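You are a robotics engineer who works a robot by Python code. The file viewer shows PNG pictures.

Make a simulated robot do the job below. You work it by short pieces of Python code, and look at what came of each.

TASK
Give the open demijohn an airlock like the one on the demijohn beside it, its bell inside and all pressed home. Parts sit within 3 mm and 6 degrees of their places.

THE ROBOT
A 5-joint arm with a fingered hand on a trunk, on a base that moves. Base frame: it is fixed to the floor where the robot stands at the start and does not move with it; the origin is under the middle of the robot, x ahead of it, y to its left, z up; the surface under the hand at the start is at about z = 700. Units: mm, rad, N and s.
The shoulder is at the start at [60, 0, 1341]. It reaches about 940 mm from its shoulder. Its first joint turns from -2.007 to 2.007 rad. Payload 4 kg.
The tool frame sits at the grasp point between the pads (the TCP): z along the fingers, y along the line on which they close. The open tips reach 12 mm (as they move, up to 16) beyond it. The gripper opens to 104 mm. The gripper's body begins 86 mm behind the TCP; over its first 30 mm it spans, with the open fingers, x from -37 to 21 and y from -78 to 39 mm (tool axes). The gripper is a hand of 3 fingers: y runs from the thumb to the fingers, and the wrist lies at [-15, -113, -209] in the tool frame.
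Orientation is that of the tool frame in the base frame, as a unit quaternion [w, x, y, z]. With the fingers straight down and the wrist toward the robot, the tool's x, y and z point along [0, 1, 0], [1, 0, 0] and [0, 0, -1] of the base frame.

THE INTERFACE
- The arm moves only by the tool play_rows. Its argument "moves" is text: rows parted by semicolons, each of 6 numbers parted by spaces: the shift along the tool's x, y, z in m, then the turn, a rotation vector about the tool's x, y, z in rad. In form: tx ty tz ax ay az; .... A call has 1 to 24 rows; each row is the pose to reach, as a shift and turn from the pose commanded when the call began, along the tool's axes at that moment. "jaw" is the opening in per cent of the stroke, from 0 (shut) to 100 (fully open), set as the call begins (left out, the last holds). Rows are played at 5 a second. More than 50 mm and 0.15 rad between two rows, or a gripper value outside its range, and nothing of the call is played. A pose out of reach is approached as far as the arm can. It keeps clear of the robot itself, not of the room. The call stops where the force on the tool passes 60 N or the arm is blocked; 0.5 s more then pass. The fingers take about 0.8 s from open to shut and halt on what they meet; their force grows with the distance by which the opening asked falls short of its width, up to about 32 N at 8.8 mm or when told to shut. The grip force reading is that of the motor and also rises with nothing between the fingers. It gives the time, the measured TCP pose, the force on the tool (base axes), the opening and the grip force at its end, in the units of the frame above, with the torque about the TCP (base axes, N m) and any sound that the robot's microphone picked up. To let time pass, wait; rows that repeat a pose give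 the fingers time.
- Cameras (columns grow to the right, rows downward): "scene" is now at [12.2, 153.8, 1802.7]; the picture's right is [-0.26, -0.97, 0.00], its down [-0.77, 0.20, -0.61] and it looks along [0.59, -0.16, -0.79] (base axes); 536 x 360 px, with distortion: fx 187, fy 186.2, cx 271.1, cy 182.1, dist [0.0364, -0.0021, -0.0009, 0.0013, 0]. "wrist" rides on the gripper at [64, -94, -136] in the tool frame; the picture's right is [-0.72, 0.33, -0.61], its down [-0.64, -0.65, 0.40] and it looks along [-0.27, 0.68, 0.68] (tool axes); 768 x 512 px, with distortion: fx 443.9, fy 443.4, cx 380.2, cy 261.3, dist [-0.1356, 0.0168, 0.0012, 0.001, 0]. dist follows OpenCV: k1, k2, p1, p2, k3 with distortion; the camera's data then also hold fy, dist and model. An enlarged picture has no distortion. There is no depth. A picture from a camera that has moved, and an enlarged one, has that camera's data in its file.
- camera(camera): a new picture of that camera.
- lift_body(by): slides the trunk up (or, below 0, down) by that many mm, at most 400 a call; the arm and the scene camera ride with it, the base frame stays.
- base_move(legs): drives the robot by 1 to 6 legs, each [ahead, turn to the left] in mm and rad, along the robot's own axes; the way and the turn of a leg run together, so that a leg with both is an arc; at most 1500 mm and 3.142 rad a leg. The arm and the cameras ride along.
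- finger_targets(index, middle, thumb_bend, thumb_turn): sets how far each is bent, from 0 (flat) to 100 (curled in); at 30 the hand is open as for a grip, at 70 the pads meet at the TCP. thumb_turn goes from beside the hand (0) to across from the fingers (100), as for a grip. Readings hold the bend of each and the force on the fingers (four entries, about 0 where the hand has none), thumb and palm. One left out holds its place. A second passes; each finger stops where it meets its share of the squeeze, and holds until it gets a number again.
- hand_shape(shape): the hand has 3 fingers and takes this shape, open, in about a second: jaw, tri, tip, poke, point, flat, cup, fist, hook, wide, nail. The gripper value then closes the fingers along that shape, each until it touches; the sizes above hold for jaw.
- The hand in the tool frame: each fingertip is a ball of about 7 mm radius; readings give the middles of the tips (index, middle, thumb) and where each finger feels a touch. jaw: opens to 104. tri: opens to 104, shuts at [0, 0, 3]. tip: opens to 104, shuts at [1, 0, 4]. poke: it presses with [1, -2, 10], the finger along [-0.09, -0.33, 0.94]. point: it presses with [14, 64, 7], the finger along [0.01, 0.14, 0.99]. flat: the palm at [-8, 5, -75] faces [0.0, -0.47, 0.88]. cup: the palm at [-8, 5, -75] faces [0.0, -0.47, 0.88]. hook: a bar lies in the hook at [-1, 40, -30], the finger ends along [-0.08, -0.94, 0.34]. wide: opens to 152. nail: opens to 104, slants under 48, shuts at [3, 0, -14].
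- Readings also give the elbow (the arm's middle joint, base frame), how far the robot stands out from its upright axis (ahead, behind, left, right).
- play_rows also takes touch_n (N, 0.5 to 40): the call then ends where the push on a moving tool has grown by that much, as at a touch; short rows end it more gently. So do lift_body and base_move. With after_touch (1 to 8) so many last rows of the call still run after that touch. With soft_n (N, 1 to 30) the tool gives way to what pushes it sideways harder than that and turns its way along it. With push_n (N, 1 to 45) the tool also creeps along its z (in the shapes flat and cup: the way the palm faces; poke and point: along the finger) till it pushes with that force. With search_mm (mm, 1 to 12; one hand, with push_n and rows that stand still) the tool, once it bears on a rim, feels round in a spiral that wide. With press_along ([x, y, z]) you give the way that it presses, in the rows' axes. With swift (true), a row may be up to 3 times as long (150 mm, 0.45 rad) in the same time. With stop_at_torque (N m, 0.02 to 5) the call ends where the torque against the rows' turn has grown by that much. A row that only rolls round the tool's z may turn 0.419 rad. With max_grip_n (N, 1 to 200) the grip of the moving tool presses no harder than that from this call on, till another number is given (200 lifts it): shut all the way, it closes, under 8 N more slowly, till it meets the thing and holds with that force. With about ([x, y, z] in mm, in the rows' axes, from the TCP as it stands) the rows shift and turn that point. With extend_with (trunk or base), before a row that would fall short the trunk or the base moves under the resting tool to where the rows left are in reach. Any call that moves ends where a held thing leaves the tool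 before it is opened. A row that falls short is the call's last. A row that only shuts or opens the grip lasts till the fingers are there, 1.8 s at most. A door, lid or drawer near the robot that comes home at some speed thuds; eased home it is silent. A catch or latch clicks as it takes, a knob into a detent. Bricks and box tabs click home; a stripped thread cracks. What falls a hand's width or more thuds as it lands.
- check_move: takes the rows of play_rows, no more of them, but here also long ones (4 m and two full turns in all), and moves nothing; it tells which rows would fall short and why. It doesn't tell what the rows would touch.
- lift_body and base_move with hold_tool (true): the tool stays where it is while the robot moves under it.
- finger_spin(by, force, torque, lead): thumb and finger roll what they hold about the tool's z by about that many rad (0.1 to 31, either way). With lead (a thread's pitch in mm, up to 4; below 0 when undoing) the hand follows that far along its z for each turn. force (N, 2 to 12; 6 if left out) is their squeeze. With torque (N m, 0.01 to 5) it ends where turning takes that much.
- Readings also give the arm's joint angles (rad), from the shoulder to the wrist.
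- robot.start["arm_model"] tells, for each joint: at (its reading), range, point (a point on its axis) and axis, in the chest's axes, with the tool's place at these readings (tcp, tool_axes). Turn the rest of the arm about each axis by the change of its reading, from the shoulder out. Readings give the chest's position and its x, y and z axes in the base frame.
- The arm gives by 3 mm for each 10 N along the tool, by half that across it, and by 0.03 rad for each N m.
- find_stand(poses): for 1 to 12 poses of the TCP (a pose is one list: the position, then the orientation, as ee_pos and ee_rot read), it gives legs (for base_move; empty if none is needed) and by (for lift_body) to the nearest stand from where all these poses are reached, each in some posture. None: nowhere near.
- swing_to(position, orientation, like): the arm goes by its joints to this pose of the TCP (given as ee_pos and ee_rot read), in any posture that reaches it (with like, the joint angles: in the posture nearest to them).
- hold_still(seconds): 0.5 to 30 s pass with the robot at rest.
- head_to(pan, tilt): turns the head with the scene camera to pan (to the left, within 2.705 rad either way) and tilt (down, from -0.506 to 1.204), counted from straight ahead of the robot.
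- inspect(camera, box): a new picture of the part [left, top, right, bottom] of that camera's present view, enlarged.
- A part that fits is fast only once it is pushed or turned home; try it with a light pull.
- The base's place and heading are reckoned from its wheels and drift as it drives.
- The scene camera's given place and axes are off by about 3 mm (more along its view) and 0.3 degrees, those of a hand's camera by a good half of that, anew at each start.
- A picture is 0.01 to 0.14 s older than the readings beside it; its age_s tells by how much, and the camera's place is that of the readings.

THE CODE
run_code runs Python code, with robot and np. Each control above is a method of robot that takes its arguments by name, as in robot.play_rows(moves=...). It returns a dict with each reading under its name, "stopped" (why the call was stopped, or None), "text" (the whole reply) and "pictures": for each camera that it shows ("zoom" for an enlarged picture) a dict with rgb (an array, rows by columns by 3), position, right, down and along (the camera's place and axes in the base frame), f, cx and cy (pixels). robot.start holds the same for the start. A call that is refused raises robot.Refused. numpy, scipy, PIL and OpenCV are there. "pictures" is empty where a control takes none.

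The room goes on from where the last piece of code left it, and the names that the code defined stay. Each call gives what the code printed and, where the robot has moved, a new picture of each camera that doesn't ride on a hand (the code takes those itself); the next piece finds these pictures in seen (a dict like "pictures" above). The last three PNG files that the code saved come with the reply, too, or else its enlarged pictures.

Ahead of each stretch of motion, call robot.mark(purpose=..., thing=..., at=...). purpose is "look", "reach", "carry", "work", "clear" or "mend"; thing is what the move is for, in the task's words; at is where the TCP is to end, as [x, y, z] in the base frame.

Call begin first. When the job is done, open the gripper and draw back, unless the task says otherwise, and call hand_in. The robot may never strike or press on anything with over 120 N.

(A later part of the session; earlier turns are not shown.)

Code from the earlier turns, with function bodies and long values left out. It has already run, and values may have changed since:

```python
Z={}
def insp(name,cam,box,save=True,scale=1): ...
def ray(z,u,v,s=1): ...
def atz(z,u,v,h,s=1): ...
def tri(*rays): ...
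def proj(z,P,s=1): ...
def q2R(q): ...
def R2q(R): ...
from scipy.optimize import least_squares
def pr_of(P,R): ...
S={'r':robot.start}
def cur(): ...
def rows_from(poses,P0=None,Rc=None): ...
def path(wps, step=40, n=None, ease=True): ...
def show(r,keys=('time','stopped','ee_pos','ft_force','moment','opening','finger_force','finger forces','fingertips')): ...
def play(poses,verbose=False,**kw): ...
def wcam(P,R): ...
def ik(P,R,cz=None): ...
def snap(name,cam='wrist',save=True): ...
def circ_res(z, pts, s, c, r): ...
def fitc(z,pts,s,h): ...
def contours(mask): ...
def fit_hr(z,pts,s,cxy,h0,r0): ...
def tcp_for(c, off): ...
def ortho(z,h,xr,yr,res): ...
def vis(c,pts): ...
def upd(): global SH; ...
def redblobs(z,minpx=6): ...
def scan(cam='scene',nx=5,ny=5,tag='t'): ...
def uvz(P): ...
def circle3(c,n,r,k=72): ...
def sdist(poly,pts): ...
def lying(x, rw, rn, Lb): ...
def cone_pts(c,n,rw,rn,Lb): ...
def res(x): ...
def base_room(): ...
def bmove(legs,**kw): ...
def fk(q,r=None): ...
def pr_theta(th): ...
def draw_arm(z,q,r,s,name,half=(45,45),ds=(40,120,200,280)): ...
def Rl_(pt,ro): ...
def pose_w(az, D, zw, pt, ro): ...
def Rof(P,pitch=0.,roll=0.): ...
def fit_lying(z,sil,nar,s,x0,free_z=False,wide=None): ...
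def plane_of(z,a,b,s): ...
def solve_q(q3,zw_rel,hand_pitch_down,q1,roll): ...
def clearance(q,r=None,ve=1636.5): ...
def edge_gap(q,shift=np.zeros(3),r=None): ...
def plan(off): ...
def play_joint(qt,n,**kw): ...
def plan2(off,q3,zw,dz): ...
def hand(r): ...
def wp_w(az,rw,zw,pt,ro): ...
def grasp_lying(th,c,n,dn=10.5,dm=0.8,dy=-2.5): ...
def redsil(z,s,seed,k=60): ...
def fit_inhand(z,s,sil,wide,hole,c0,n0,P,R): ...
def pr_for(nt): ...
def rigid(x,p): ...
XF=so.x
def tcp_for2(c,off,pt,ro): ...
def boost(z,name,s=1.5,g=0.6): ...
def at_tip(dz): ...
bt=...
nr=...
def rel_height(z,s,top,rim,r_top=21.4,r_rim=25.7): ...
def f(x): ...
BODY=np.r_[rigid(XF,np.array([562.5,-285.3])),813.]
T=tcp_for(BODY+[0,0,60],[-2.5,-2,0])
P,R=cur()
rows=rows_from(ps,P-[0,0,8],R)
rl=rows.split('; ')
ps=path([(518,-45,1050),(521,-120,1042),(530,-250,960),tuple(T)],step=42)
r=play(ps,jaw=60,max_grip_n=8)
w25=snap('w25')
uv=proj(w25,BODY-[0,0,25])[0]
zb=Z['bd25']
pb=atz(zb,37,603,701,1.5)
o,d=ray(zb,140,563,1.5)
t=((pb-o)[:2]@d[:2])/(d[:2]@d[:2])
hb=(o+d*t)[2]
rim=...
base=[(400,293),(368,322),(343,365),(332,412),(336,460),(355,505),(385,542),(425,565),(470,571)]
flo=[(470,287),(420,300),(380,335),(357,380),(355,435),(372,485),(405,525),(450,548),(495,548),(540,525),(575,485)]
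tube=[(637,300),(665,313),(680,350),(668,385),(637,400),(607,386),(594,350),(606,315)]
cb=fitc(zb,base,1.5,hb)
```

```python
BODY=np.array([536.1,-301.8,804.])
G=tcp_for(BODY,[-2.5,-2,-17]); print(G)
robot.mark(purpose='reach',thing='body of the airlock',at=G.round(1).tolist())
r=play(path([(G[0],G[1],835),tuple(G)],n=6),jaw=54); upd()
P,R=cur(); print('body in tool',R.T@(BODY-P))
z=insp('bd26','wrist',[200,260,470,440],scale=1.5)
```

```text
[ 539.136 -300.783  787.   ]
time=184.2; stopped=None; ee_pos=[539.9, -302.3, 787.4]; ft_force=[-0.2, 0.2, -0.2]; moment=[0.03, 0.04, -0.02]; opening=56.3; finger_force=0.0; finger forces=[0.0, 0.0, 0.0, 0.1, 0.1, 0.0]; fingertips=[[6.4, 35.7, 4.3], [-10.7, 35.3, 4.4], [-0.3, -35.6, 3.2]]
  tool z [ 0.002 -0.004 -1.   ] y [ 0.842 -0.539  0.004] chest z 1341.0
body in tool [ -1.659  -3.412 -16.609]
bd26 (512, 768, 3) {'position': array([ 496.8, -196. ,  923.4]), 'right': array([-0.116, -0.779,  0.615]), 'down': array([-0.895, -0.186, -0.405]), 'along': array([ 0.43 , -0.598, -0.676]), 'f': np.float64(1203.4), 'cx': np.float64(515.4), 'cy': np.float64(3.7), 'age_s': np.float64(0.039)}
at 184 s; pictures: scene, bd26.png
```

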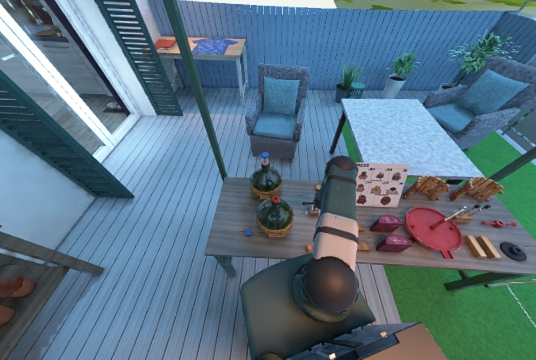

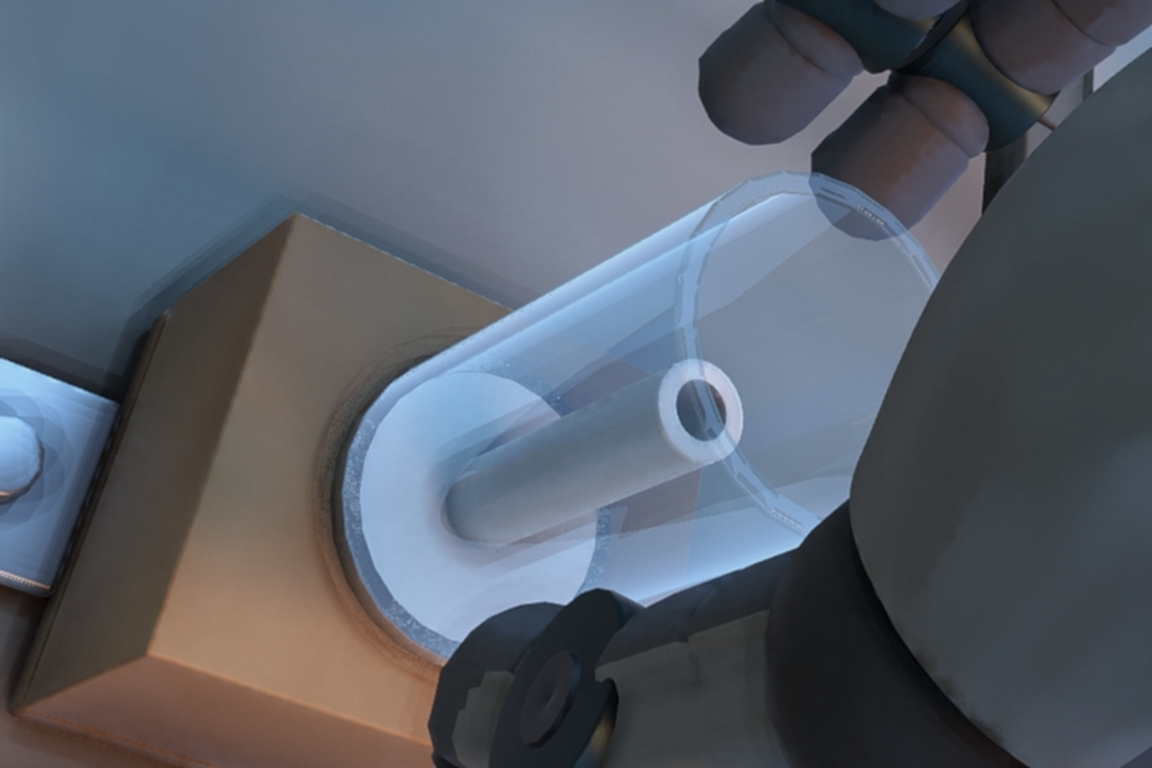

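```python
z6=Z['bd26']
print('tube top',tri(ray(zb,637,350,1.5),ray(z6,701,411,1.5)))
print('corner1',tri(ray(zb,140,563,1.5),ray(z6,149,655,1.5)),'corner2',tri(ray(zb,309,137,1.5),ray(z6,298,214,1.5)))
rim6=[(790,171),(830,177),(868,196),(905,228),(938,272),(805,538),(760,512),(720,465),(690,405),(676,345),(677,290),(692,240),(718,200),(752,179)]
for h in (800,803,806,809): print(h,fitc(z6,rim6,1.5,h)[0],fitc(zb,rim,1.5,h)[0])
P,R=cur(); pt_,_=tri(ray(zb,637,350,1.5),ray(z6,701,411,1.5)); o=R.T@(pt_-P); print('axis in tool',o)
if abs(o[0]+2.5)<2 and abs(o[1]+2)<3:
    r=robot.play_rows(moves='0 0 0 0 0 0',jaw=0,max_grip_n=8); S['r']=r; hand(r); print(r['ee_pos'],r['ft_force'])
    z=insp('bd27','wrist',[200,260,470,440],scale=1.5)
```

```text
tube top (array([ 535.416, -298.348,  790.564]), [0.6551169619484677, 0.6551169619486102])
corner1 (array([ 520.835, -261.801,  751.806]), [0.6009689986135156, 0.6009689986136391]) corner2 (array([ 565.906, -276.646,  751.644]), [0.36592170370915744, 0.3659217037091665])
800 [ 539.361 -307.049   18.15 ] [ 537.005 -303.91    17.376]
803 [ 538.327 -304.349   17.708] [ 536.389 -302.259   17.125]
806 [ 537.293 -301.649   17.267] [ 535.772 -300.608   16.873]
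809 [ 536.258 -298.949   16.825] [ 535.155 -298.957   16.622]
axis in tool [ 0.906 -5.895 -3.186]
at 184 s; pictures: none, as the robot has not moved
```

```python
BODY=np.array([535.4,-298.3,810.5])
G=tcp_for(BODY,[-2.6,-2,-20]); print(G)
r=play([(G,Rof(G))]*2); upd()
P,R=cur(); o=R.T@(BODY-P); print('axis in tool',o)
if abs(o[0]+2.5)<1.6 and abs(o[1]+2)<2.5:
    r=robot.play_rows(moves='0 0 0 0 0 0',jaw=0,max_grip_n=8); S['r']=r; hand(r); print(r['ee_pos'],r['ft_force'])
z=insp('bd27','wrist',[200,260,470,440],scale=1.5)
```

```text
[ 538.484 -297.184  790.5  ]
time=184.8; stopped=None; ee_pos=[537.5, -297.1, 792.6]; ft_force=[0.9, 0.6, 0.0]; moment=[-0.02, -0.02, -0.01]; opening=56.3; finger_force=0.0; finger forces=[0.1, 0.1, 0.0, 0.0, 0.1, 0.1]; fingertips=[[6.4, 35.7, 4.3], [-10.7, 35.3, 4.4], [-0.3, -35.6, 3.2]]
  tool z [ 0.002  0.001 -1.   ] y [ 0.841 -0.541  0.001] chest z 1341.0
axis in tool [ -2.114  -1.099 -17.905]
{'time': 186.5, 'bend': [63.0, 60.0, 58.0, 100.0], 'finger forces': [2.5, 2.2, 0.0, 0.0, 4.7, 0.1], 'fingertips': [[5.8, 16.3, 4.6], [-11.3, 20.6, 3.3], [-0.4, -24.3, 2.8]], 'touch': [[3.8, 11.1, 4.0], [-10.7, 13.8, 4.1], [-2.3, -17.5, 3.8]], 'finger_force': 5.4, 'opening': 25.5}
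[537.8, -297.2, 792.6] [0.1, 0.3, -0.3]
bd27 (512, 768, 3) {'position': array([ 495.2, -192.2,  927.1]), 'right': array([-0.113, -0.782,  0.612]), 'down': array([-0.894, -0.189, -0.406]), 'along': array([ 0.434, -0.593, -0.678]), 'f': np.float64(1203.4), 'cx': np.float64(515.4), 'cy': np.float64(3.7), 'age_s': np.float64(0.05)}
at 187 s; pictures: scene, bd27.png
```

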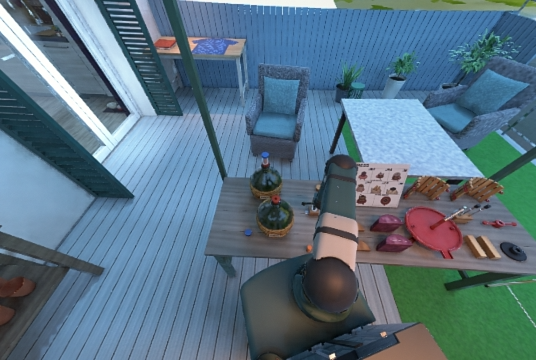

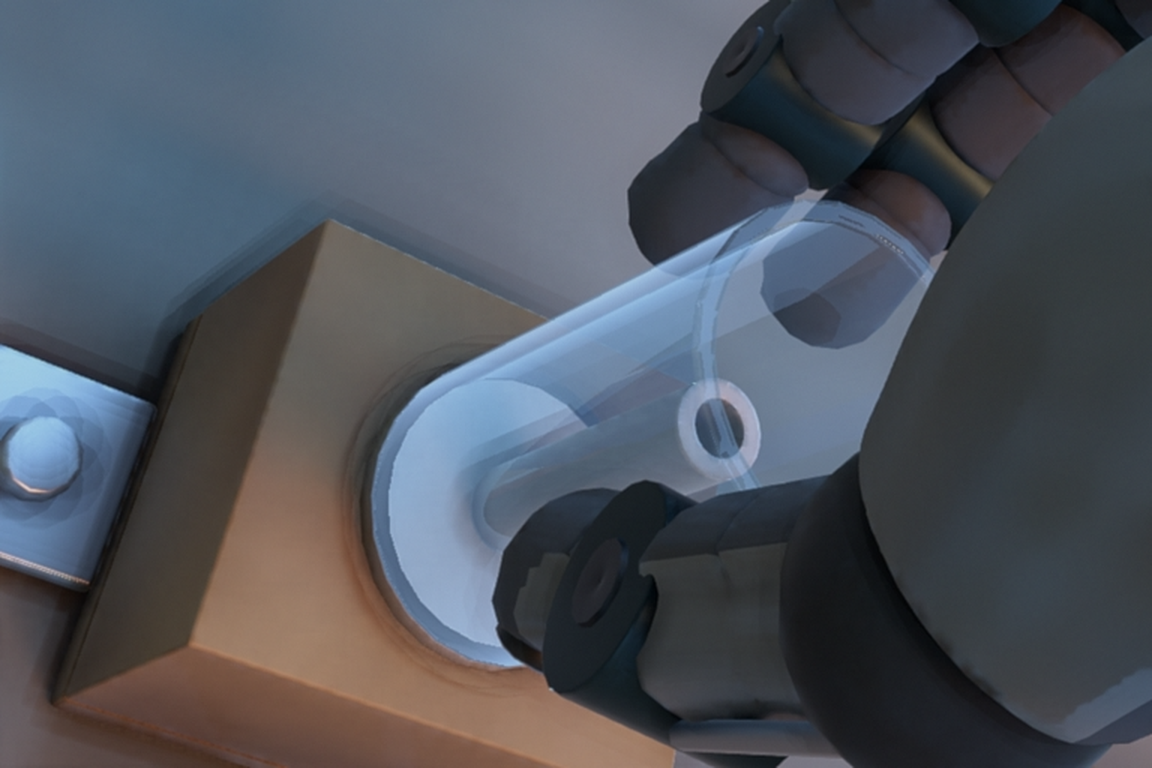

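```python
P,R=cur()
robot.mark(purpose='carry',thing='body of the airlock',at=[518,-31,1046])
r=play([(P+[0,0,d],R) for d in (4,10,18,28,40,54,66,72)]); upd(); hand(r)
z=insp('bd28','wrist',[200,270,470,450],scale=1.5)
s=snap('s28','scene',save=False); P,R=cur(); uv=proj(s,P-[0,0,40])[0]
z=insp('bd28s','scene',[int(uv[0]-18),int(uv[1]-12),int(uv[0]+18),int(uv[1]+12)],scale=2)
```

```text
time=188.6; stopped=None; ee_pos=[538.0, -296.2, 864.8]; ft_force=[-0.4, -0.9, 0.4]; moment=[0.04, -0.02, 0.0]; opening=24.8; finger_force=4.9; finger forces=[2.8, 2.6, 0.1, 0.0, 5.2, 0.1]; fingertips=[[5.9, 15.0, 4.7], [-11.3, 20.6, 3.3], [-0.9, -24.0, 3.1]]
  tool z [ 0.002  0.001 -1.   ] y [ 0.841 -0.541  0.001] chest z 1341.0
{'time': 188.6, 'bend': [63.0, 60.0, 58.0, 100.0], 'finger forces': [2.8, 2.6, 0.1, 0.0, 5.2, 0.1], 'fingertips': [[5.9, 15.0, 4.7], [-11.3, 20.6, 3.3], [-0.9, -24.0, 3.1]], 'touch': [[2.7, 10.9, 4.1], [-11.2, 14.3, 3.9], [-3.6, -17.7, 3.0]], 'finger_force': 4.9, 'opening': 24.8}
bd28 (512, 768, 3) {'position': array([ 493.8, -192.5,  999.5]), 'right': array([-0.115, -0.782,  0.613]), 'down': array([-0.894, -0.189, -0.407]), 'along': array([ 0.434, -0.595, -0.677]), 'f': np.float64(1198.2), 'cx': np.float64(515.1), 'cy': np.float64(-23.8), 'age_s': np.float64(0.056)}
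bd28s (357, 536, 3) {'position': array([  16.1,  132.9, 1803.7]), 'right': array([-0.263, -0.965, -0.   ]), 'down': array([-0.757,  0.207, -0.62 ]), 'along': array([ 0.598, -0.163, -0.784]), 'f': np.float64(2778.8), 'cx': np.float64(-396.2), 'cy': np.float64(-117.7), 'age_s': np.float64(0.045)}
at 189 s; pictures: scene, bd28.png, bd28s.png
```

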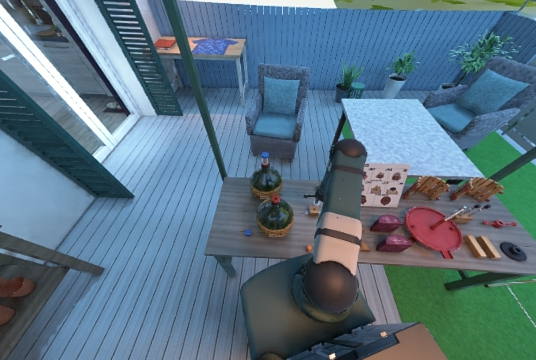

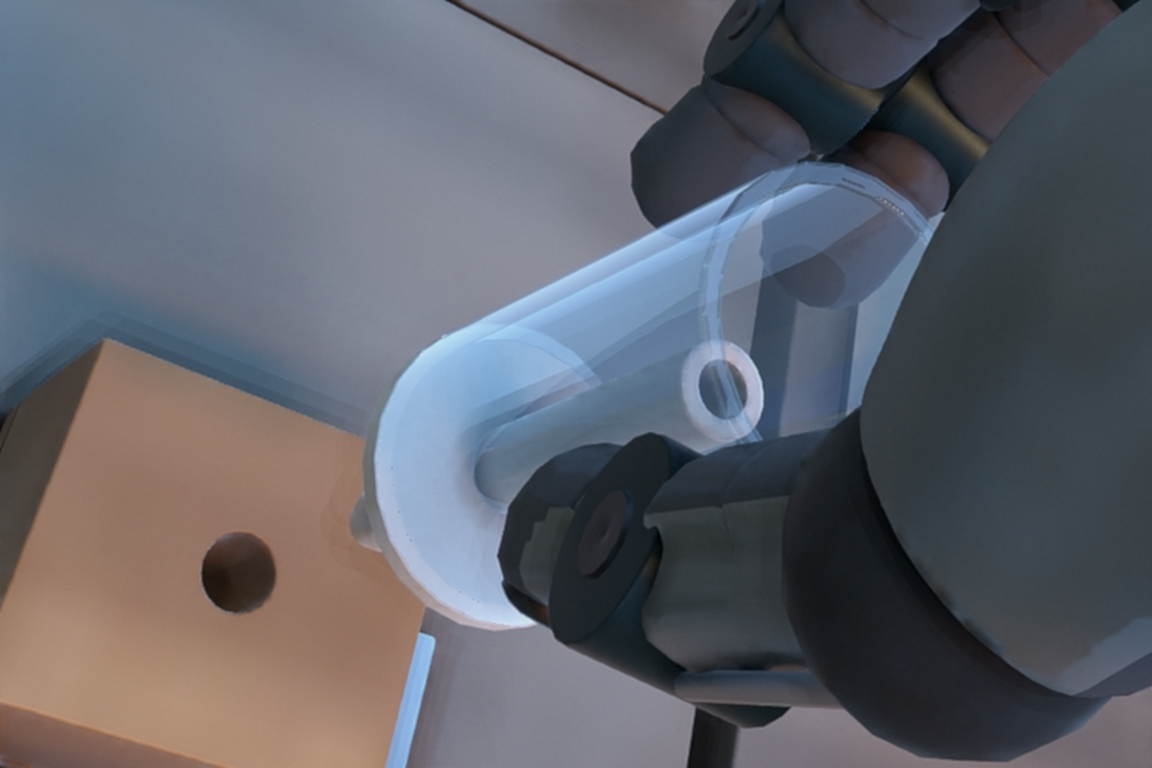

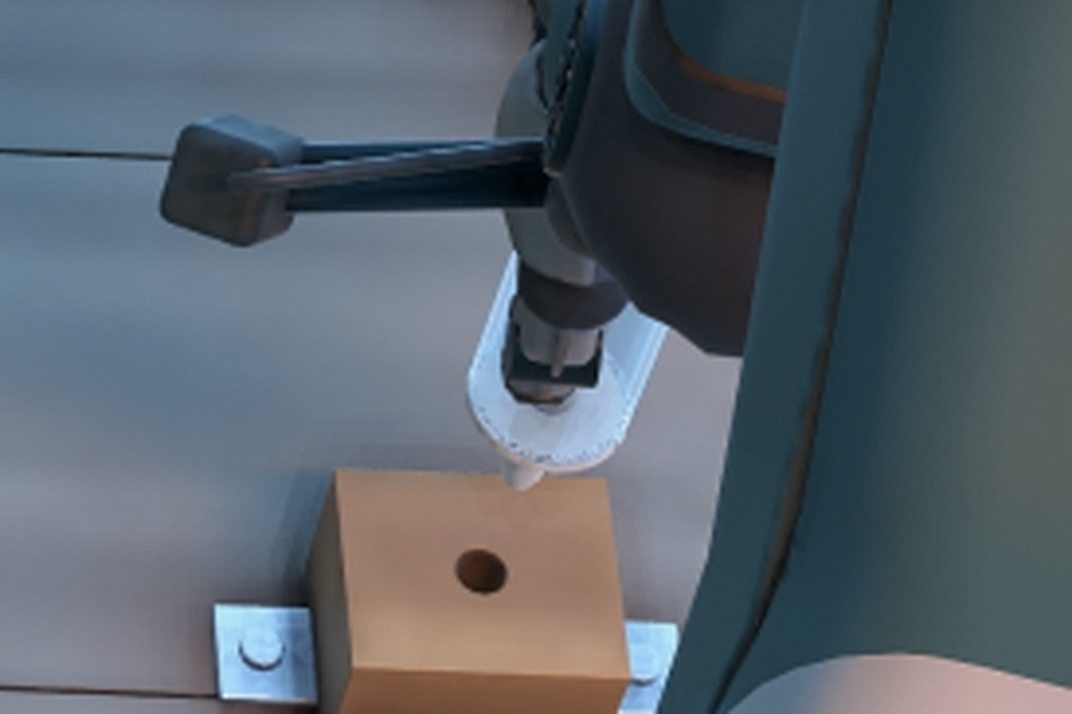

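```python
base6=[(395,378),(362,412),(340,462),(335,515),(345,570),(372,615),(410,652),(440,666)]
cb=fitc(zb,base,1.5,751.7)[0]; cb6=fitc(z6,base6,1.5,751.7)[0]; print(cb,cb6)
for zz,cc,rr,tt in ((zb,cb,rim,tube),(z6,cb6,rim6,[(698,358),(728,373),(743,410),(733,450),(705,464),(673,449),(658,410),(670,371)])):
    print('rim',fit_hr(zz,rr,1.5,cc,810,17),'tube',fit_hr(zz,tt,1.5,cc,790,5))
z=insp('bd29','wrist',[255,285,435,425],scale=1.5)
z=insp('bd29b','wrist',[260,355,320,405],scale=1.5)
```

```text
[ 534.549 -297.876   16.696] [ 535.225 -296.782   16.582]
rim (array([811.078,  16.493]), np.float64(0.1835037953688442)) tube (array([792.111,   4.907]), np.float64(0.06190462493037062))
rim (array([811.554,  16.534]), np.float64(0.13417062136247646)) tube (array([792.498,   4.919]), np.float64(0.26700798545686577))
bd29 (512, 768, 3) {'position': array([ 493.8, -192.5,  999.5]), 'right': array([-0.115, -0.782,  0.613]), 'down': array([-0.894, -0.189, -0.407]), 'along': array([ 0.434, -0.595, -0.677]), 'f': np.float64(1566.9), 'cx': np.float64(513.3), 'cy': np.float64(-84.0), 'age_s': np.float64(0.056)}
bd29b (512, 768, 3) {'position': array([ 493.8, -192.5,  999.5]), 'right': array([-0.115, -0.782,  0.613]), 'down': array([-0.894, -0.189, -0.407]), 'along': array([ 0.434, -0.595, -0.677]), 'f': np.float64(4305.8), 'cx': np.float64(1276.5), 'cy': np.float64(-917.6), 'age_s': np.float64(0.056)}
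at 189 s; pictures: bd29.png, bd29b.png
```

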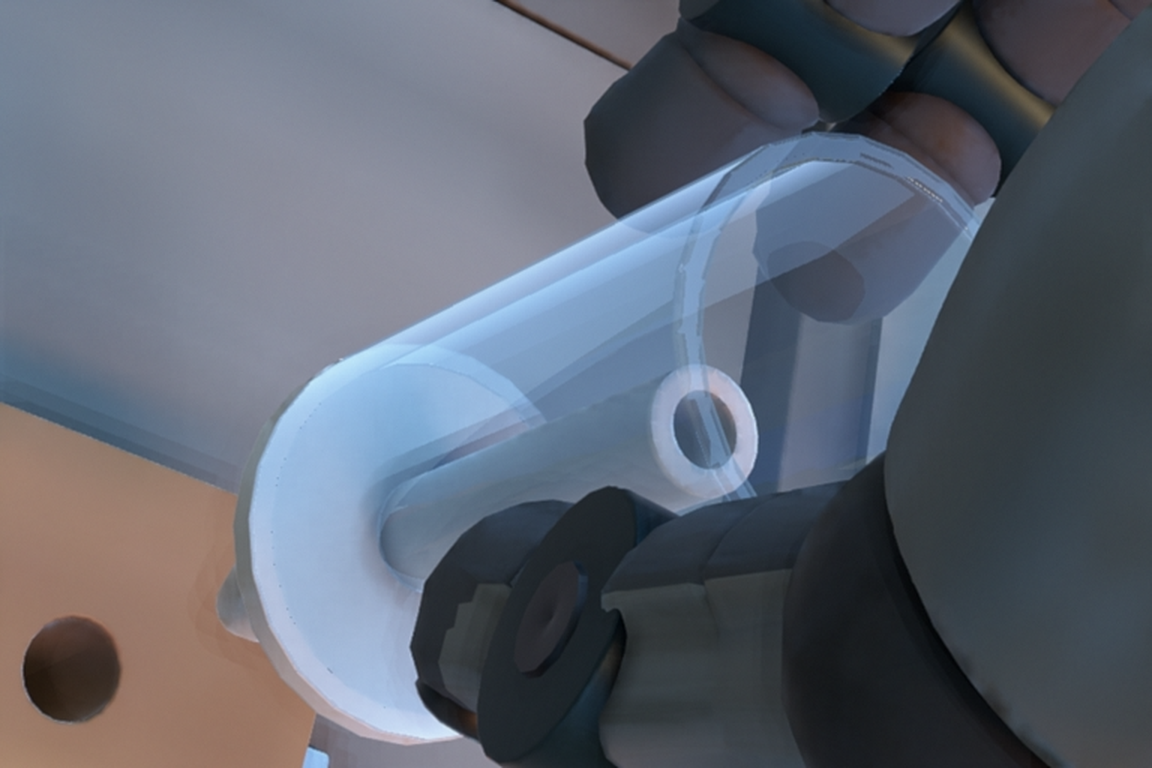

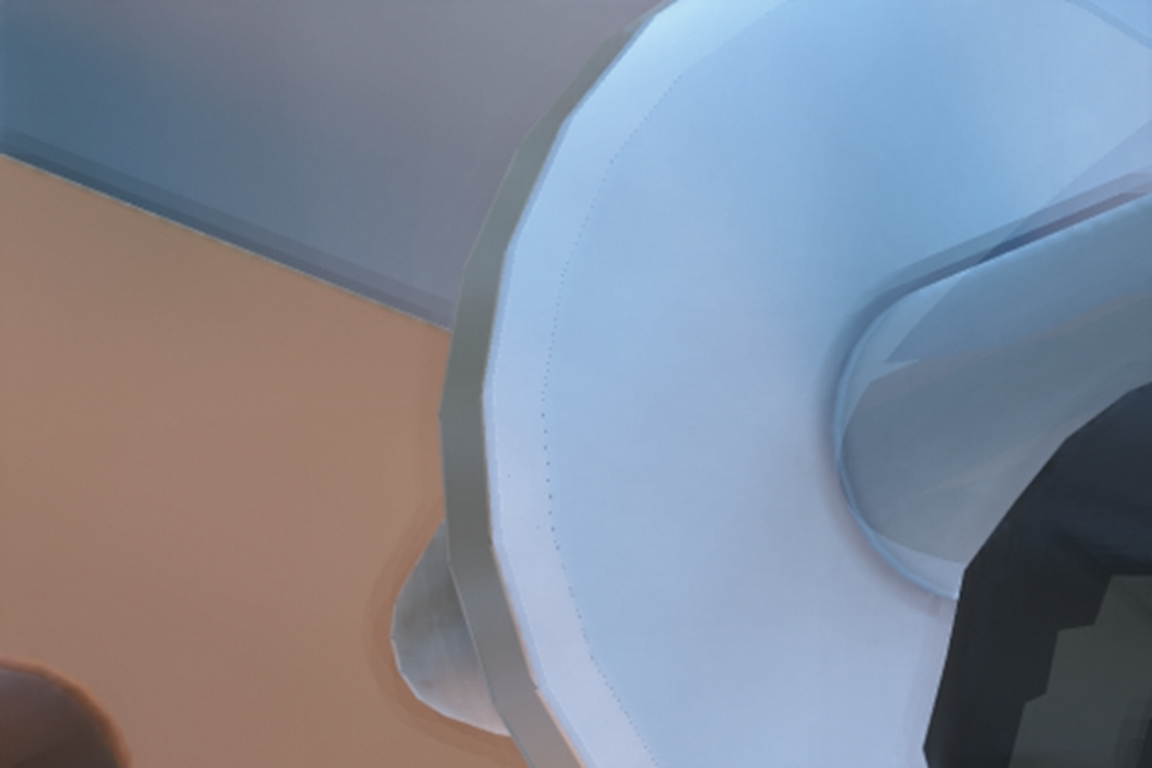

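```python
HB,RB=59.7,16.55
def fit_body(z,s,basep,rimp,tubep,sidep,P,R,x0=(-5,-2,42,0,0)):
    def unpack(x): return np.array(x[:3]),np.array([x[3],x[4],np.sqrt(1-x[3]**2-x[4]**2)])
    def res(x):
        b,n=unpack(x); bw,nw=P+R@b,R@n
        A=circle3(bw,nw,RB);Bc=circle3(bw-nw*HB,nw,RB);Tc=circle3(bw-nw*(HB-19.0),nw,4.9)
        out=[sdist(proj(z,A,s),basep),sdist(proj(z,Bc,s),rimp),sdist(proj(z,Tc,s),tubep)]
        if sidep: out.append(sdist(proj(z,np.vstack([A,Bc]),s),sidep))
        return np.concatenate(out)
    so=least_squares(res,x0,loss='soft_l1',x_scale=[1,1,1,0.02,0.02]); print('rms',np.std(so.fun)); return unpack(so.x)
basep=[(300,392),(268,422),(245,467),(234,528),(238,580),(257,635),(285,678),(320,714),(362,736),(410,744)]
rimp=[(812,131),(850,135),(893,148),(937,175),(975,210),(765,145),(730,168),(698,215),(678,268),(673,325),(682,380)]
tubep=[(702,364),(732,378),(753,410),(758,445),(744,481),(714,498),(680,487),(657,455),(651,415),(668,378)]
sidep=[(400,332),(500,280),(600,229),(700,178)]
P,R=cur()
bB,nB=fit_body(Z['bd29'],1.5,basep,rimp,tubep,sidep,P,R); print(bB,nB)
tipp=[(400,595),(391,640),(398,672),(415,696),(445,715)]
def f(x): return sdist(proj(Z['bd29b'],circle3(P+R@(bB+nB*x[0]),R@nB,x[1]),1.5),tipp)
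so=least_squares(f,[35,3]); print('stem',so.x,so.fun); LS=so.x[0]
print('scene view of the tip',proj(Z['bd28s'],P+R@(bB+nB*LS),2),proj(Z['bd28s'],[535,-297.5,751.7],2))
```

```text
rms 1.9711352415578651
[-3.993 -3.482 40.774] [0.012 0.012 1.   ]
stem [31.553  2.632] [ 2.416  0.507  0.063 -1.417 -1.392]
scene view of the tip [[530.136 460.04 ]] [[492.429 552.596]]
at 189 s; pictures: none, as the robot has not moved
```

```python
HOLE=np.array([516.3,-32.8,1002.8])
tipB=bB+nB*32
ptB,roB=pr_for(nB); print(ptB,roB)
T=tcp_for2(HOLE+[0,0,22],tipB,ptB,roB); print(T)
robot.mark(purpose='carry',thing='body of the airlock',at=(T-[0,0,54]).round(1).tolist())
ps=path([(535,-270,975,0,0),(528,-175,1090,ptB,roB),(T[0]+1,T[1]-30,1112,ptB,roB),tuple(T)+(ptB,roB)],step=36)
for p,R_ in ps: print(p,np.linalg.norm(p[:2]-HOLE[:2]).round())
cm=robot.check_move(moves=rows_from(ps))['text']; print(len(ps),cm)
if cm.startswith('every'):
    r=play(ps); upd(); hand(r)
    z=insp('bd30','wrist',[255,285,435,425],scale=1.5)
    z=insp('bd30b','wrist',[205,345,355,455],scale=1.5)
```

```text
0.011799936012705995 -0.019999339863006418
[ 520.46   -28.504 1097.479]
[ 537.698 -294.777  881.395] 263.0
[ 536.949 -289.052  914.195] 257.0
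[ 536.017 -280.175  946.285] 248.0
[ 534.898 -268.967  977.631] 237.0
[ 533.63  -254.492 1007.555] 222.0
[ 532.248 -236.59  1035.53 ] 204.0
[ 530.723 -215.37  1061.055] 183.0
[ 528.988 -189.967 1082.372] 158.0
[ 526.995 -159.442 1095.273] 127.0
[ 525.007 -127.256 1103.633] 95.0
[ 523.156  -94.493 1109.379] 62.0
[ 521.574  -61.329 1111.98 ] 29.0
[ 520.745  -38.19  1103.971] 7.0
[ 520.46   -28.504 1097.479] 6.0
14 every row is in reach
fingertips at the last pose, as now bent (base frame): [[534.0, -25.0, 1094.0], [538.0, -42.0, 1094.0], [495.0, -30.0, 1095.0]]
time=191.9; stopped=None; ee_pos=[518.3, -29.8, 1098.3]; ft_force=[0.7, 0.2, -0.8]; moment=[0.03, 0.0, 0.01]; opening=23.7; finger_force=5.9; finger forces=[2.3, 2.7, 0.0, 0.0, 4.5, 0.0]; fingertips=[[5.9, 15.0, 4.7], [-10.9, 19.0, 3.8], [0.0, -23.3, 3.3]]
  tool z [-0.009 -0.017 -1.   ] y [ 0.999 -0.04  -0.008] chest z 1341.0
{'time': 191.9, 'bend': [64.0, 60.0, 58.0, 100.0], 'finger forces': [2.3, 2.7, 0.0, 0.0, 4.5, 0.0], 'fingertips': [[5.9, 15.0, 4.7], [-10.9, 19.0, 3.8], [0.0, -23.3, 3.3]], 'touch': [[4.7, 10.7, 4.5], [-11.5, 14.4, 4.1], [-3.1, -19.1, 2.8]], 'finger_force': 5.9, 'opening': 23.7}
bd30 (512, 768, 3) {'position': array([ 429.9,   40.1, 1233.7]), 'right': array([ 0.303, -0.722,  0.623]), 'down': array([-0.682, -0.62 , -0.387]), 'along': array([ 0.665, -0.307, -0.68 ]), 'f': np.float64(1566.9), 'cx': np.float64(513.3), 'cy': np.float64(-84.0), 'age_s': np.float64(0.05)}
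bd30b (512, 768, 3) {'position': array([ 429.9,   40.1, 1233.7]), 'right': array([ 0.303, -0.722,  0.623]), 'down': array([-0.682, -0.62 , -0.387]), 'along': array([ 0.665, -0.307, -0.68 ]), 'f': np.float64(1900.8), 'cx': np.float64(833.2), 'cy': np.float64(-360.7), 'age_s': np.float64(0.05)}
at 192 s; pictures: scene, bd30.png, bd30b.png
```

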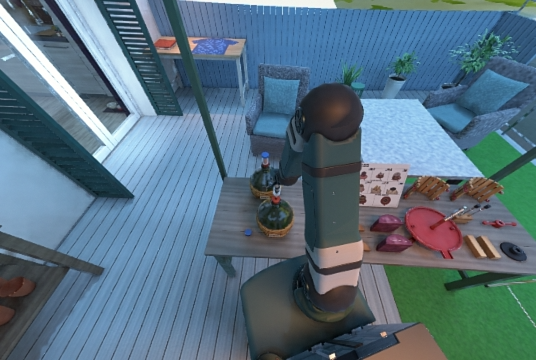

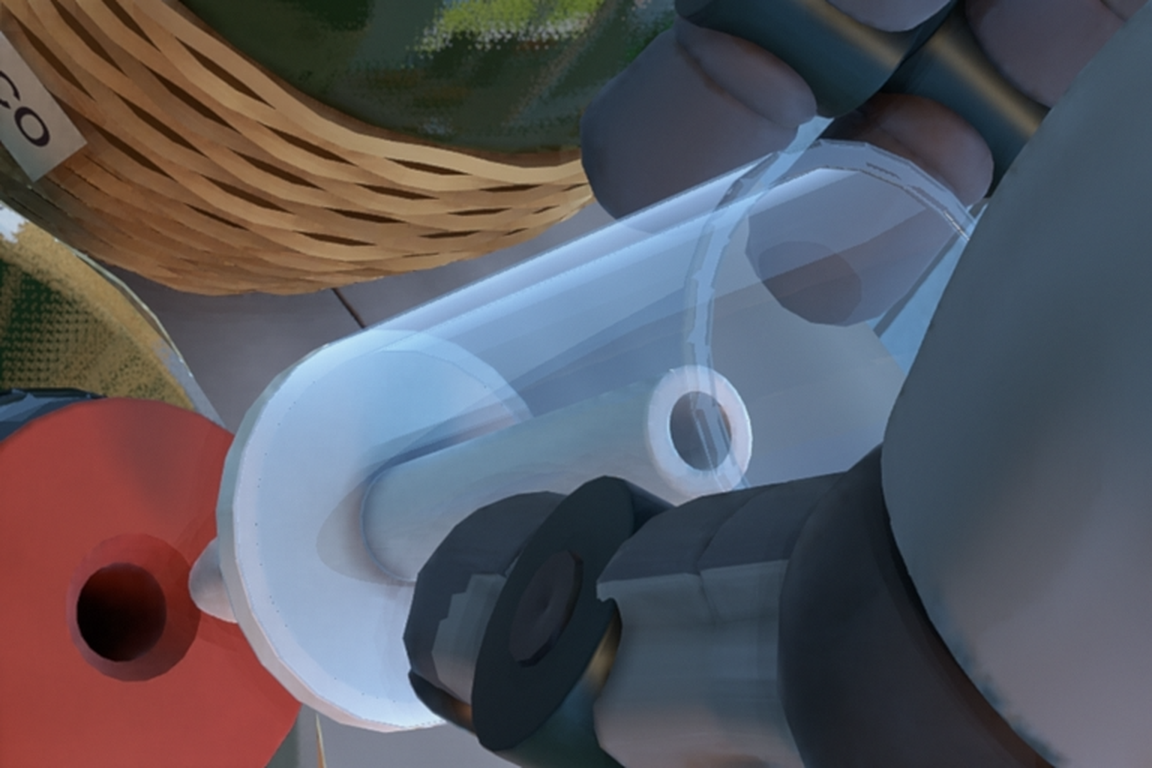

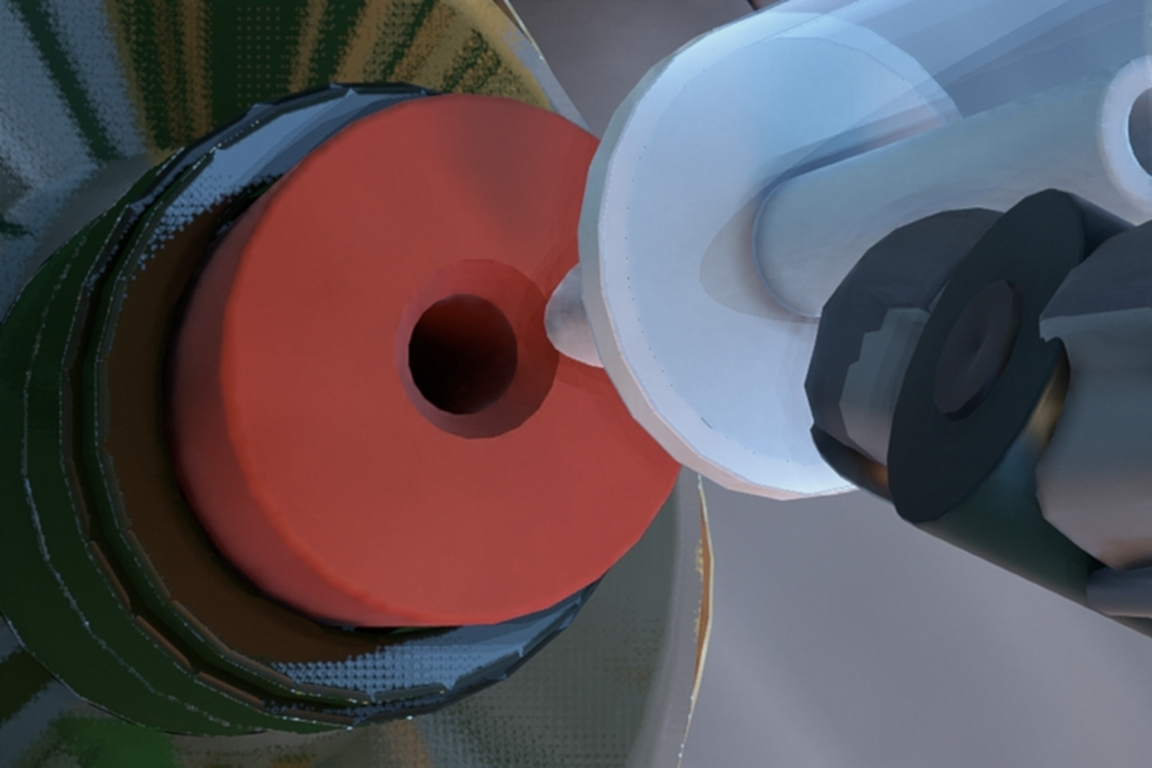

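```python
basep=[(285,372),(250,405),(226,455),(216,515),(220,565),(240,622),(270,668),(302,702),(342,724),(390,732)]
rimp=[(822,140),(862,143),(905,158),(945,186),(972,215),(775,155),(740,176),(710,220),(690,275),(685,335)]
tubep=[(694,365),(725,380),(746,412),(752,445),(738,480),(708,497),(674,486),(651,455),(645,415),(662,379)]
sidep=[(400,312),(500,268),(600,225),(700,184)]
P,R=cur()
bB,nB=fit_body(Z['bd30'],1.5,basep,rimp,tubep,sidep,P,R); print(bB,nB,'world',R@nB)
tipp=[(553,290),(545,315),(547,335),(557,350),(575,360)]
def f(x): return sdist(proj(Z['bd30b'],circle3(P+R@(bB+nB*x[0]),R@nB,x[1]),1.5),tipp)
so=least_squares(f,[32,2.6]); print('stem',so.x,so.fun)
bt=[(450,93),(510,99),(560,114),(595,135),(678,470),(655,520),(610,568),(550,607),(490,624),(410,622),(345,590),(285,530),(245,460),(223,385),(223,305),(243,235),(283,178),(335,135),(390,107)]
bh=[(478,258),(515,267),(543,295),(558,335),(555,378),(535,412),(503,434),(468,438),(432,424),(407,395),(399,350),(408,305),(438,270)]
for h in (1001,1003,1005): print(h,fitc(Z['bd30b'],bt,1.5,h)[0],fitc(Z['bd30b'],bh,1.5,h)[0])
print('tip',P+R@(bB+nB*32),'base',P+R@bB)
s=snap('s30','scene',save=False); uv=proj(s,HOLE+[0,0,25])[0]
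z=insp('bd30s','scene',[int(uv[0]-18),int(uv[1]-12),int(uv[0]+18),int(uv[1]+12)],scale=2)
```

```text
rms 1.743235069757081
[-1.584 -3.463 39.984] [0.06  0.017 0.998] world [ 0.011  0.042 -0.999]
stem [29.779  3.371] [-2.64  -1.128  1.134  1.309  1.124]
1001 [518.61  -33.053  21.587] [518.869 -33.305   7.314]
1003 [517.847 -32.425  21.401] [518.104 -32.674   7.252]
1005 [517.085 -31.796  21.215] [517.339 -32.043   7.189]
tip [ 514.765  -30.569 1026.409] base [ 514.425  -31.916 1058.379]
bd30s (357, 536, 3) {'position': array([  16. ,  133.3, 1803.7]), 'right': array([-0.263, -0.965,  0.   ]), 'down': array([-0.757,  0.206, -0.62 ]), 'along': array([ 0.598, -0.163, -0.784]), 'f': np.float64(2769.7), 'cx': np.float64(195.9), 'cy': np.float64(-13.0), 'age_s': np.float64(0.039)}
at 192 s; pictures: bd30s.png
```

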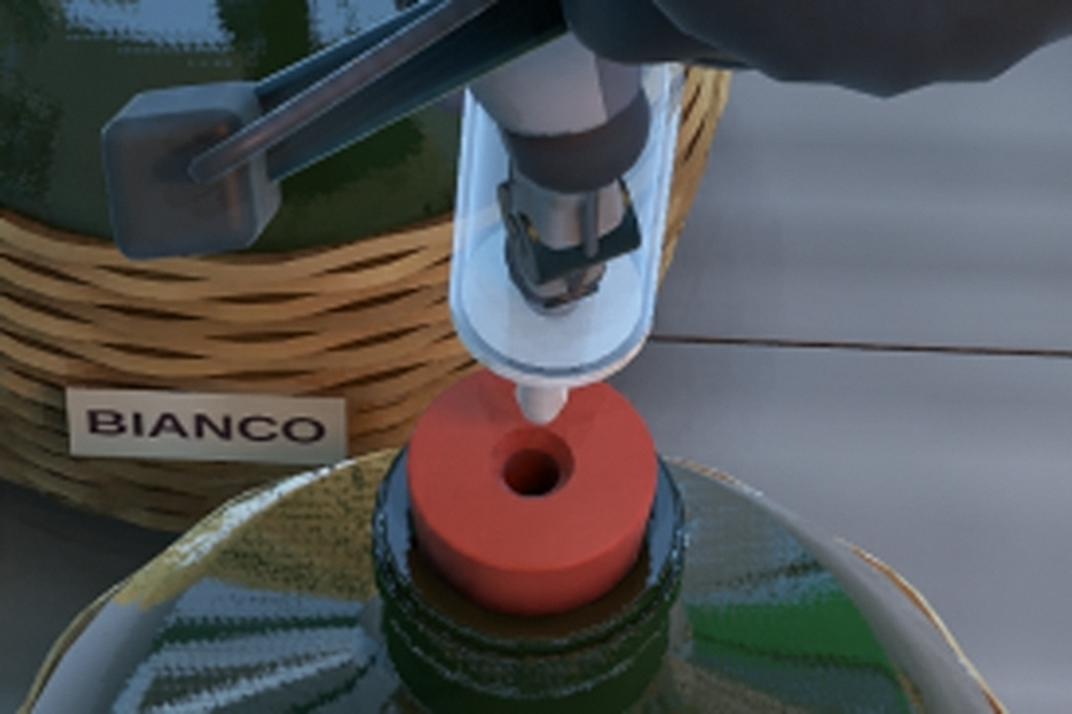

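```python
HOLE=np.array([518.0,-32.6,1003.])
zs=dict(Z['bd30s'])
hs=[(532,426),(558,433),(573,452),(571,477),(552,493),(528,497),(503,489),(490,466),(494,443),(512,430)]
ts=[(409,465),(415,425),(432,397),(640,420),(656,455),(652,500),(625,540),(580,565),(530,572),(475,560),(430,528),(412,495)]
def f(x):
    zz=dict(zs); zz['cx']+=x[0]; zz['cy']+=x[1]
    return np.r_[sdist(proj(zz,circle3(HOLE,[0,0,1],7.25),2),hs),sdist(proj(zz,circle3(HOLE,[0,0,1],21.4),2),ts)]
so=least_squares(f,[0,0]); print('scene offset px',so.x,np.std(so.fun)); zs['cx']+=so.x[0]; zs['cy']+=so.x[1]; SOFF=so.x/zs['f']
base_s=[(455,325),(475,357),(510,380),(550,388),(595,381),(630,358),(648,328)]
side_s=[(462,130),(457,200),(450,290),(678,130),(668,210),(655,300)]
tip_s=[(527,418),(541,425),(555,420)]
def unpack(x): return np.array(x[:3]),np.array([x[3],x[4],np.sqrt(1-x[3]**2-x[4]**2)])
def res(x):
    b,n=unpack(x); bw,nw=P+R@b,R@n; z=Z['bd30']
    A=circle3(bw,nw,RB);Bc=circle3(bw-nw*HB,nw,RB);Tc=circle3(bw-nw*(HB-19.0),nw,4.9);Sx=circle3(bw+nw*x[5],nw,2.8)
    k=3.
    return np.r_[sdist(proj(z,A,1.5),basep),sdist(proj(z,Bc,1.5),rimp),sdist(proj(z,Tc,1.5),tubep),sdist(proj(z,np.vstack([A,Bc]),1.5),sidep),sdist(proj(Z['bd30b'],Sx,1.5),tipp),
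      k*sdist(proj(zs,A,2),base_s),k*sdist(proj(zs,np.vstack([A,Bc]),2),side_s),k*sdist(proj(zs,Sx,2),tip_s)]
so=least_squares(res,[-2,-3,40,0.05,0.01,32],x_scale=[1,1,1,0.02,0.02,1]); print(so.x,np.std(so.fun),so.fun[-16:])
bB2,nB2=unpack(so.x); print('world n',R@nB2,'tip',P+R@(bB2+nB2*so.x[5])-HOLE,'base',P+R@bB2-HOLE)
```

```text
scene offset px [-10.934   5.315] 1.8690958523904373
[-3.538 -1.579 45.756  0.072 -0.032 28.938] 5.59813184798506 [-1.42   5.102 10.257  9.815  8.109  3.611  2.721  8.756  5.061  2.018 11.059 13.073 10.134 -3.303  5.095 10.972]
world n [-0.038  0.056 -0.998] tip [-2.917  0.181 20.754] base [-1.821 -1.441 49.626]
at 192 s; pictures: none, as the robot has not moved
```

```python
tipB=0.5*(bB+nB*31)+0.5*(bB2+nB2*29); nBm=0.6*nB+0.4*nB2; nBm/=np.linalg.norm(nBm); print(tipB,nBm)
ptB,roB=pr_for(nBm); print(ptB,roB)
def at_stem(dz):
    p=tcp_for2(HOLE+[0,0,dz],tipB,ptB,roB); return p,Rof(p,ptB,roB)
P,R=cur(); t0=P+R@tipB; (p0,r0),_=pr_of(P,R)
ps=[]
for k,dz in zip((0.4,0.8,1,1),(17,10,4,2)):
    pt_,ro_=p0+(ptB-p0)*k,r0+(roB-r0)*k; c=t0+(HOLE-t0)*k; c[2]=HOLE[2]+dz; p=tcp_for2(c,tipB,pt_,ro_); ps.append((p,Rof(p,pt_,ro_)))
r=play(ps); upd(); hand(r); P,R=cur(); print('tip',P+R@tipB-HOLE)
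z=insp('bd31','wrist',[225,300,405,440],scale=1.5)
z=insp('bd31s','scene',[int(uv[0]-18),int(uv[1]-12),int(uv[0]+18),int(uv[1]+12)],scale=2)
```

```text
[-0.599 -2.719 72.795] [ 0.064 -0.003  0.998]
-0.005281346628465813 -0.10648202302470192
time=193.0; stopped=None; ee_pos=[519.9, -27.2, 1078.7]; ft_force=[0.2, 0.3, -1.2]; moment=[0.02, 0.06, 0.01]; opening=23.8; finger_force=5.3; finger forces=[2.3, 2.7, 0.0, 0.0, 4.6, 0.0]; fingertips=[[5.9, 15.0, 4.7], [-10.9, 19.0, 3.8], [0.0, -23.3, 3.3]]
  tool z [ 0.001 -0.057 -0.998] y [ 1.     0.025 -0.001] chest z 1341.0
{'time': 193.0, 'bend': [64.0, 60.0, 59.0, 100.0], 'finger forces': [2.3, 2.7, 0.0, 0.0, 4.6, 0.0], 'fingertips': [[5.9, 15.0, 4.7], [-10.9, 19.0, 3.8], [0.0, -23.3, 3.3]], 'touch': [[3.4, 9.2, 3.6], [-11.2, 13.6, 3.6], [-2.9, -18.7, 2.9]], 'finger_force': 5.3, 'opening': 23.8}
tip [-0.751  0.618  3.057]
bd31 (512, 768, 3) {'position': array([ 424.8,   41.1, 1209.5]), 'right': array([ 0.343, -0.674,  0.654]), 'down': array([-0.636, -0.679, -0.367]), 'along': array([ 0.691, -0.29 , -0.662]), 'f': np.float64(1542.2), 'cx': np.float64(621.0), 'cy': np.float64(-134.8), 'age_s': np.float64(0.037)}
bd31s (357, 536, 3) {'position': array([  16. ,  133.3, 1803.7]), 'right': array([-0.263, -0.965,  0.   ]), 'down': array([-0.757,  0.206, -0.62 ]), 'along': array([ 0.598, -0.163, -0.784]), 'f': np.float64(2769.7), 'cx': np.float64(195.9), 'cy': np.float64(-13.0), 'age_s': np.float64(0.026)}
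at 193 s; pictures: scene, bd31.png, bd31s.png
```

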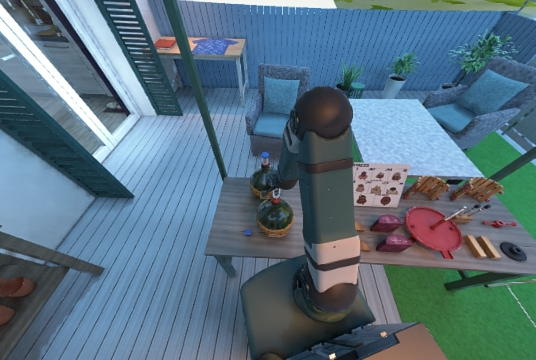

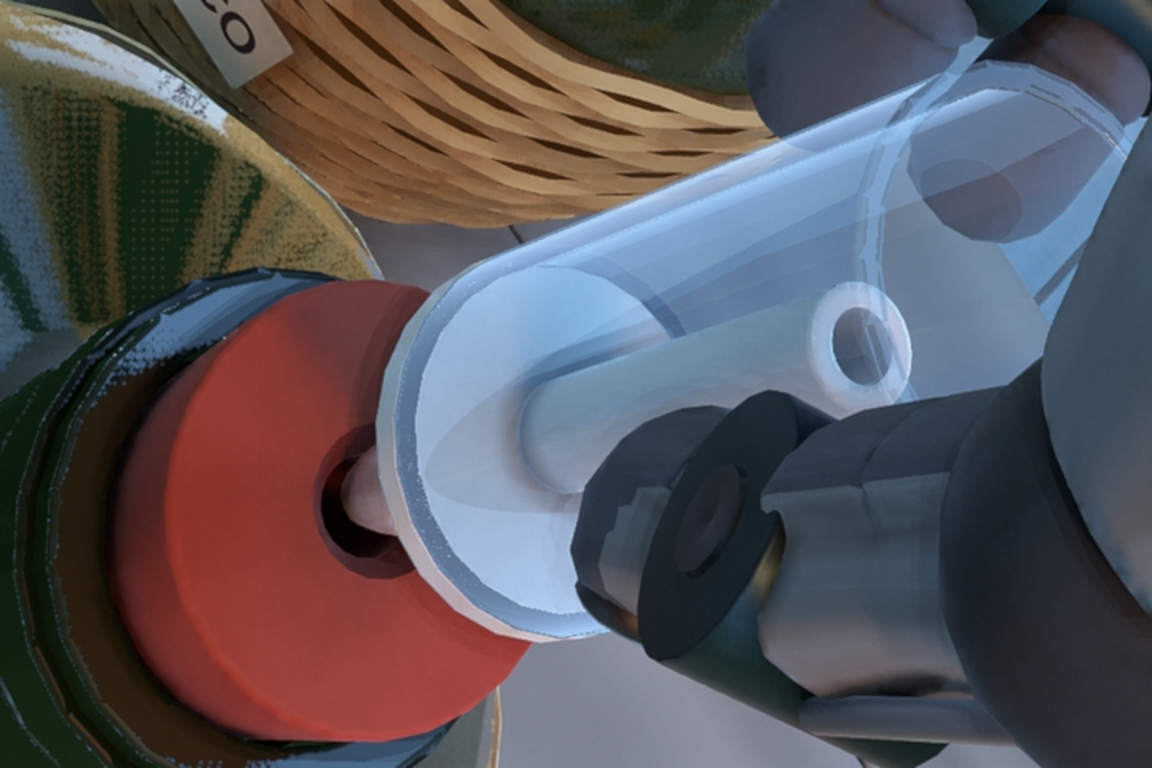

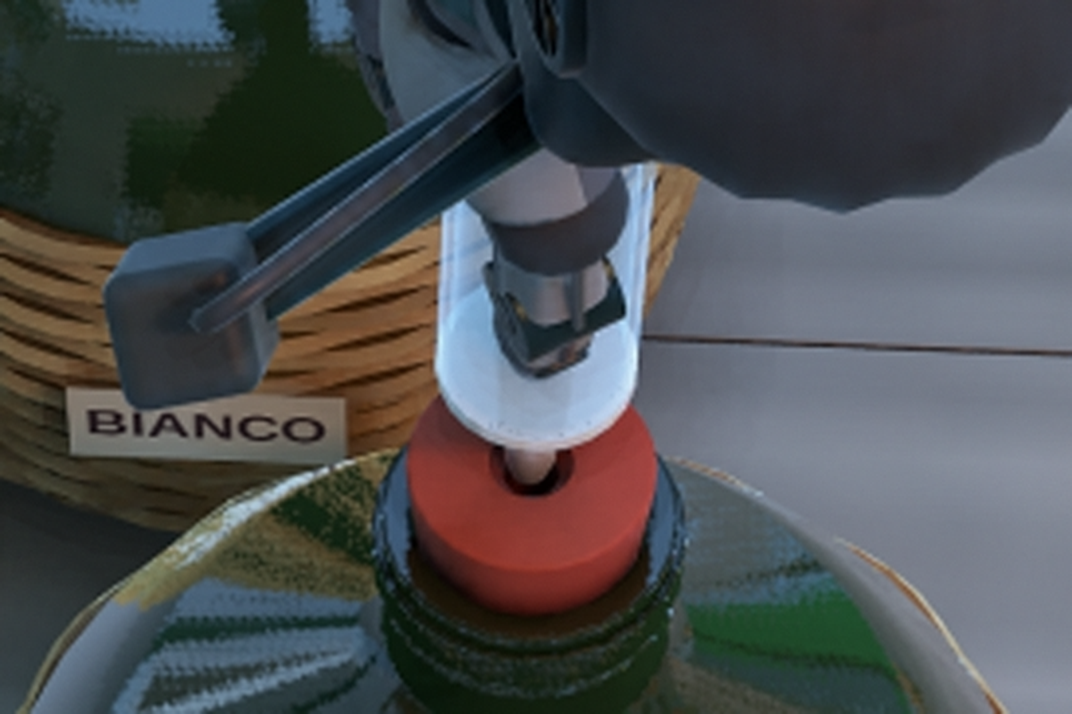

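```python
robot.mark(purpose='work',thing='body of the airlock',at=at_stem(-31)[0].round(1).tolist())
r=play([at_stem(d) for d in (-2,-6,-10,-14,-18,-22,-25,-28,-30,-32,-34)],touch_n=4); upd(); hand(r)
P,R=cur(); print('tip',P+R@tipB-HOLE,[l for l in r['text'].split('\n') if 'heard' in l])
z=insp('bd32','wrist',[245,290,435,430],scale=1.5)
z=insp('bd32s','scene',[int(uv[0]-18),int(uv[1]-12),int(uv[0]+18),int(uv[1]+12)],scale=2)
```

```text
time=195.4; stopped=stopped in row 9: the force on the tool changed by as much as was asked; the commanded pose now lies on the row's line, as far along as the tool got; ee_pos=[521.1, -27.7, 1050.0]; ft_force=[-0.1, -0.3, 0.5]; moment=[0.02, 0.0, 0.01]; opening=23.4; finger_force=7.9; finger forces=[2.1, 3.6, 0.0, 0.0, 6.2, 0.1]; fingertips=[[6.4, 12.6, 3.4], [-10.9, 17.7, 3.1], [0.2, -19.4, 2.6]]
  tool z [ 0.008 -0.066 -0.998] y [0.999 0.038 0.006] chest z 1340.9
{'time': 195.4, 'bend': [67.0, 62.0, 59.0, 100.0], 'finger forces': [2.1, 3.6, 0.0, 0.0, 6.2, 0.1], 'fingertips': [[6.4, 12.6, 3.4], [-10.9, 17.7, 3.1], [0.2, -19.4, 2.6]], 'touch': [[2.7, 8.2, 4.2], [-12.2, 12.9, 3.0], [-1.3, -18.0, 3.1]], 'finger_force': 7.9, 'opening': 23.4}
tip [  1.012  -0.628 -25.609] ['heard: snap, pop']
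bd32 (512, 768, 3) {'position': array([ 424.7,   42.3, 1180.9]), 'right': array([ 0.347, -0.664,  0.663]), 'down': array([-0.625, -0.691, -0.365]), 'along': array([ 0.7  , -0.287, -0.654]), 'f': np.float64(1559.3), 'cx': np.float64(531.4), 'cy': np.float64(-101.3), 'age_s': np.float64(0.025)}
bd32s (357, 536, 3) {'position': array([  16.1,  133.3, 1803.7]), 'right': array([-0.263, -0.965,  0.   ]), 'down': array([-0.757,  0.206, -0.62 ]), 'along': array([ 0.598, -0.163, -0.784]), 'f': np.float64(2769.7), 'cx': np.float64(195.9), 'cy': np.float64(-13.0), 'age_s': np.float64(0.047)}
at 195 s; pictures: scene, bd32.png, bd32s.png
```

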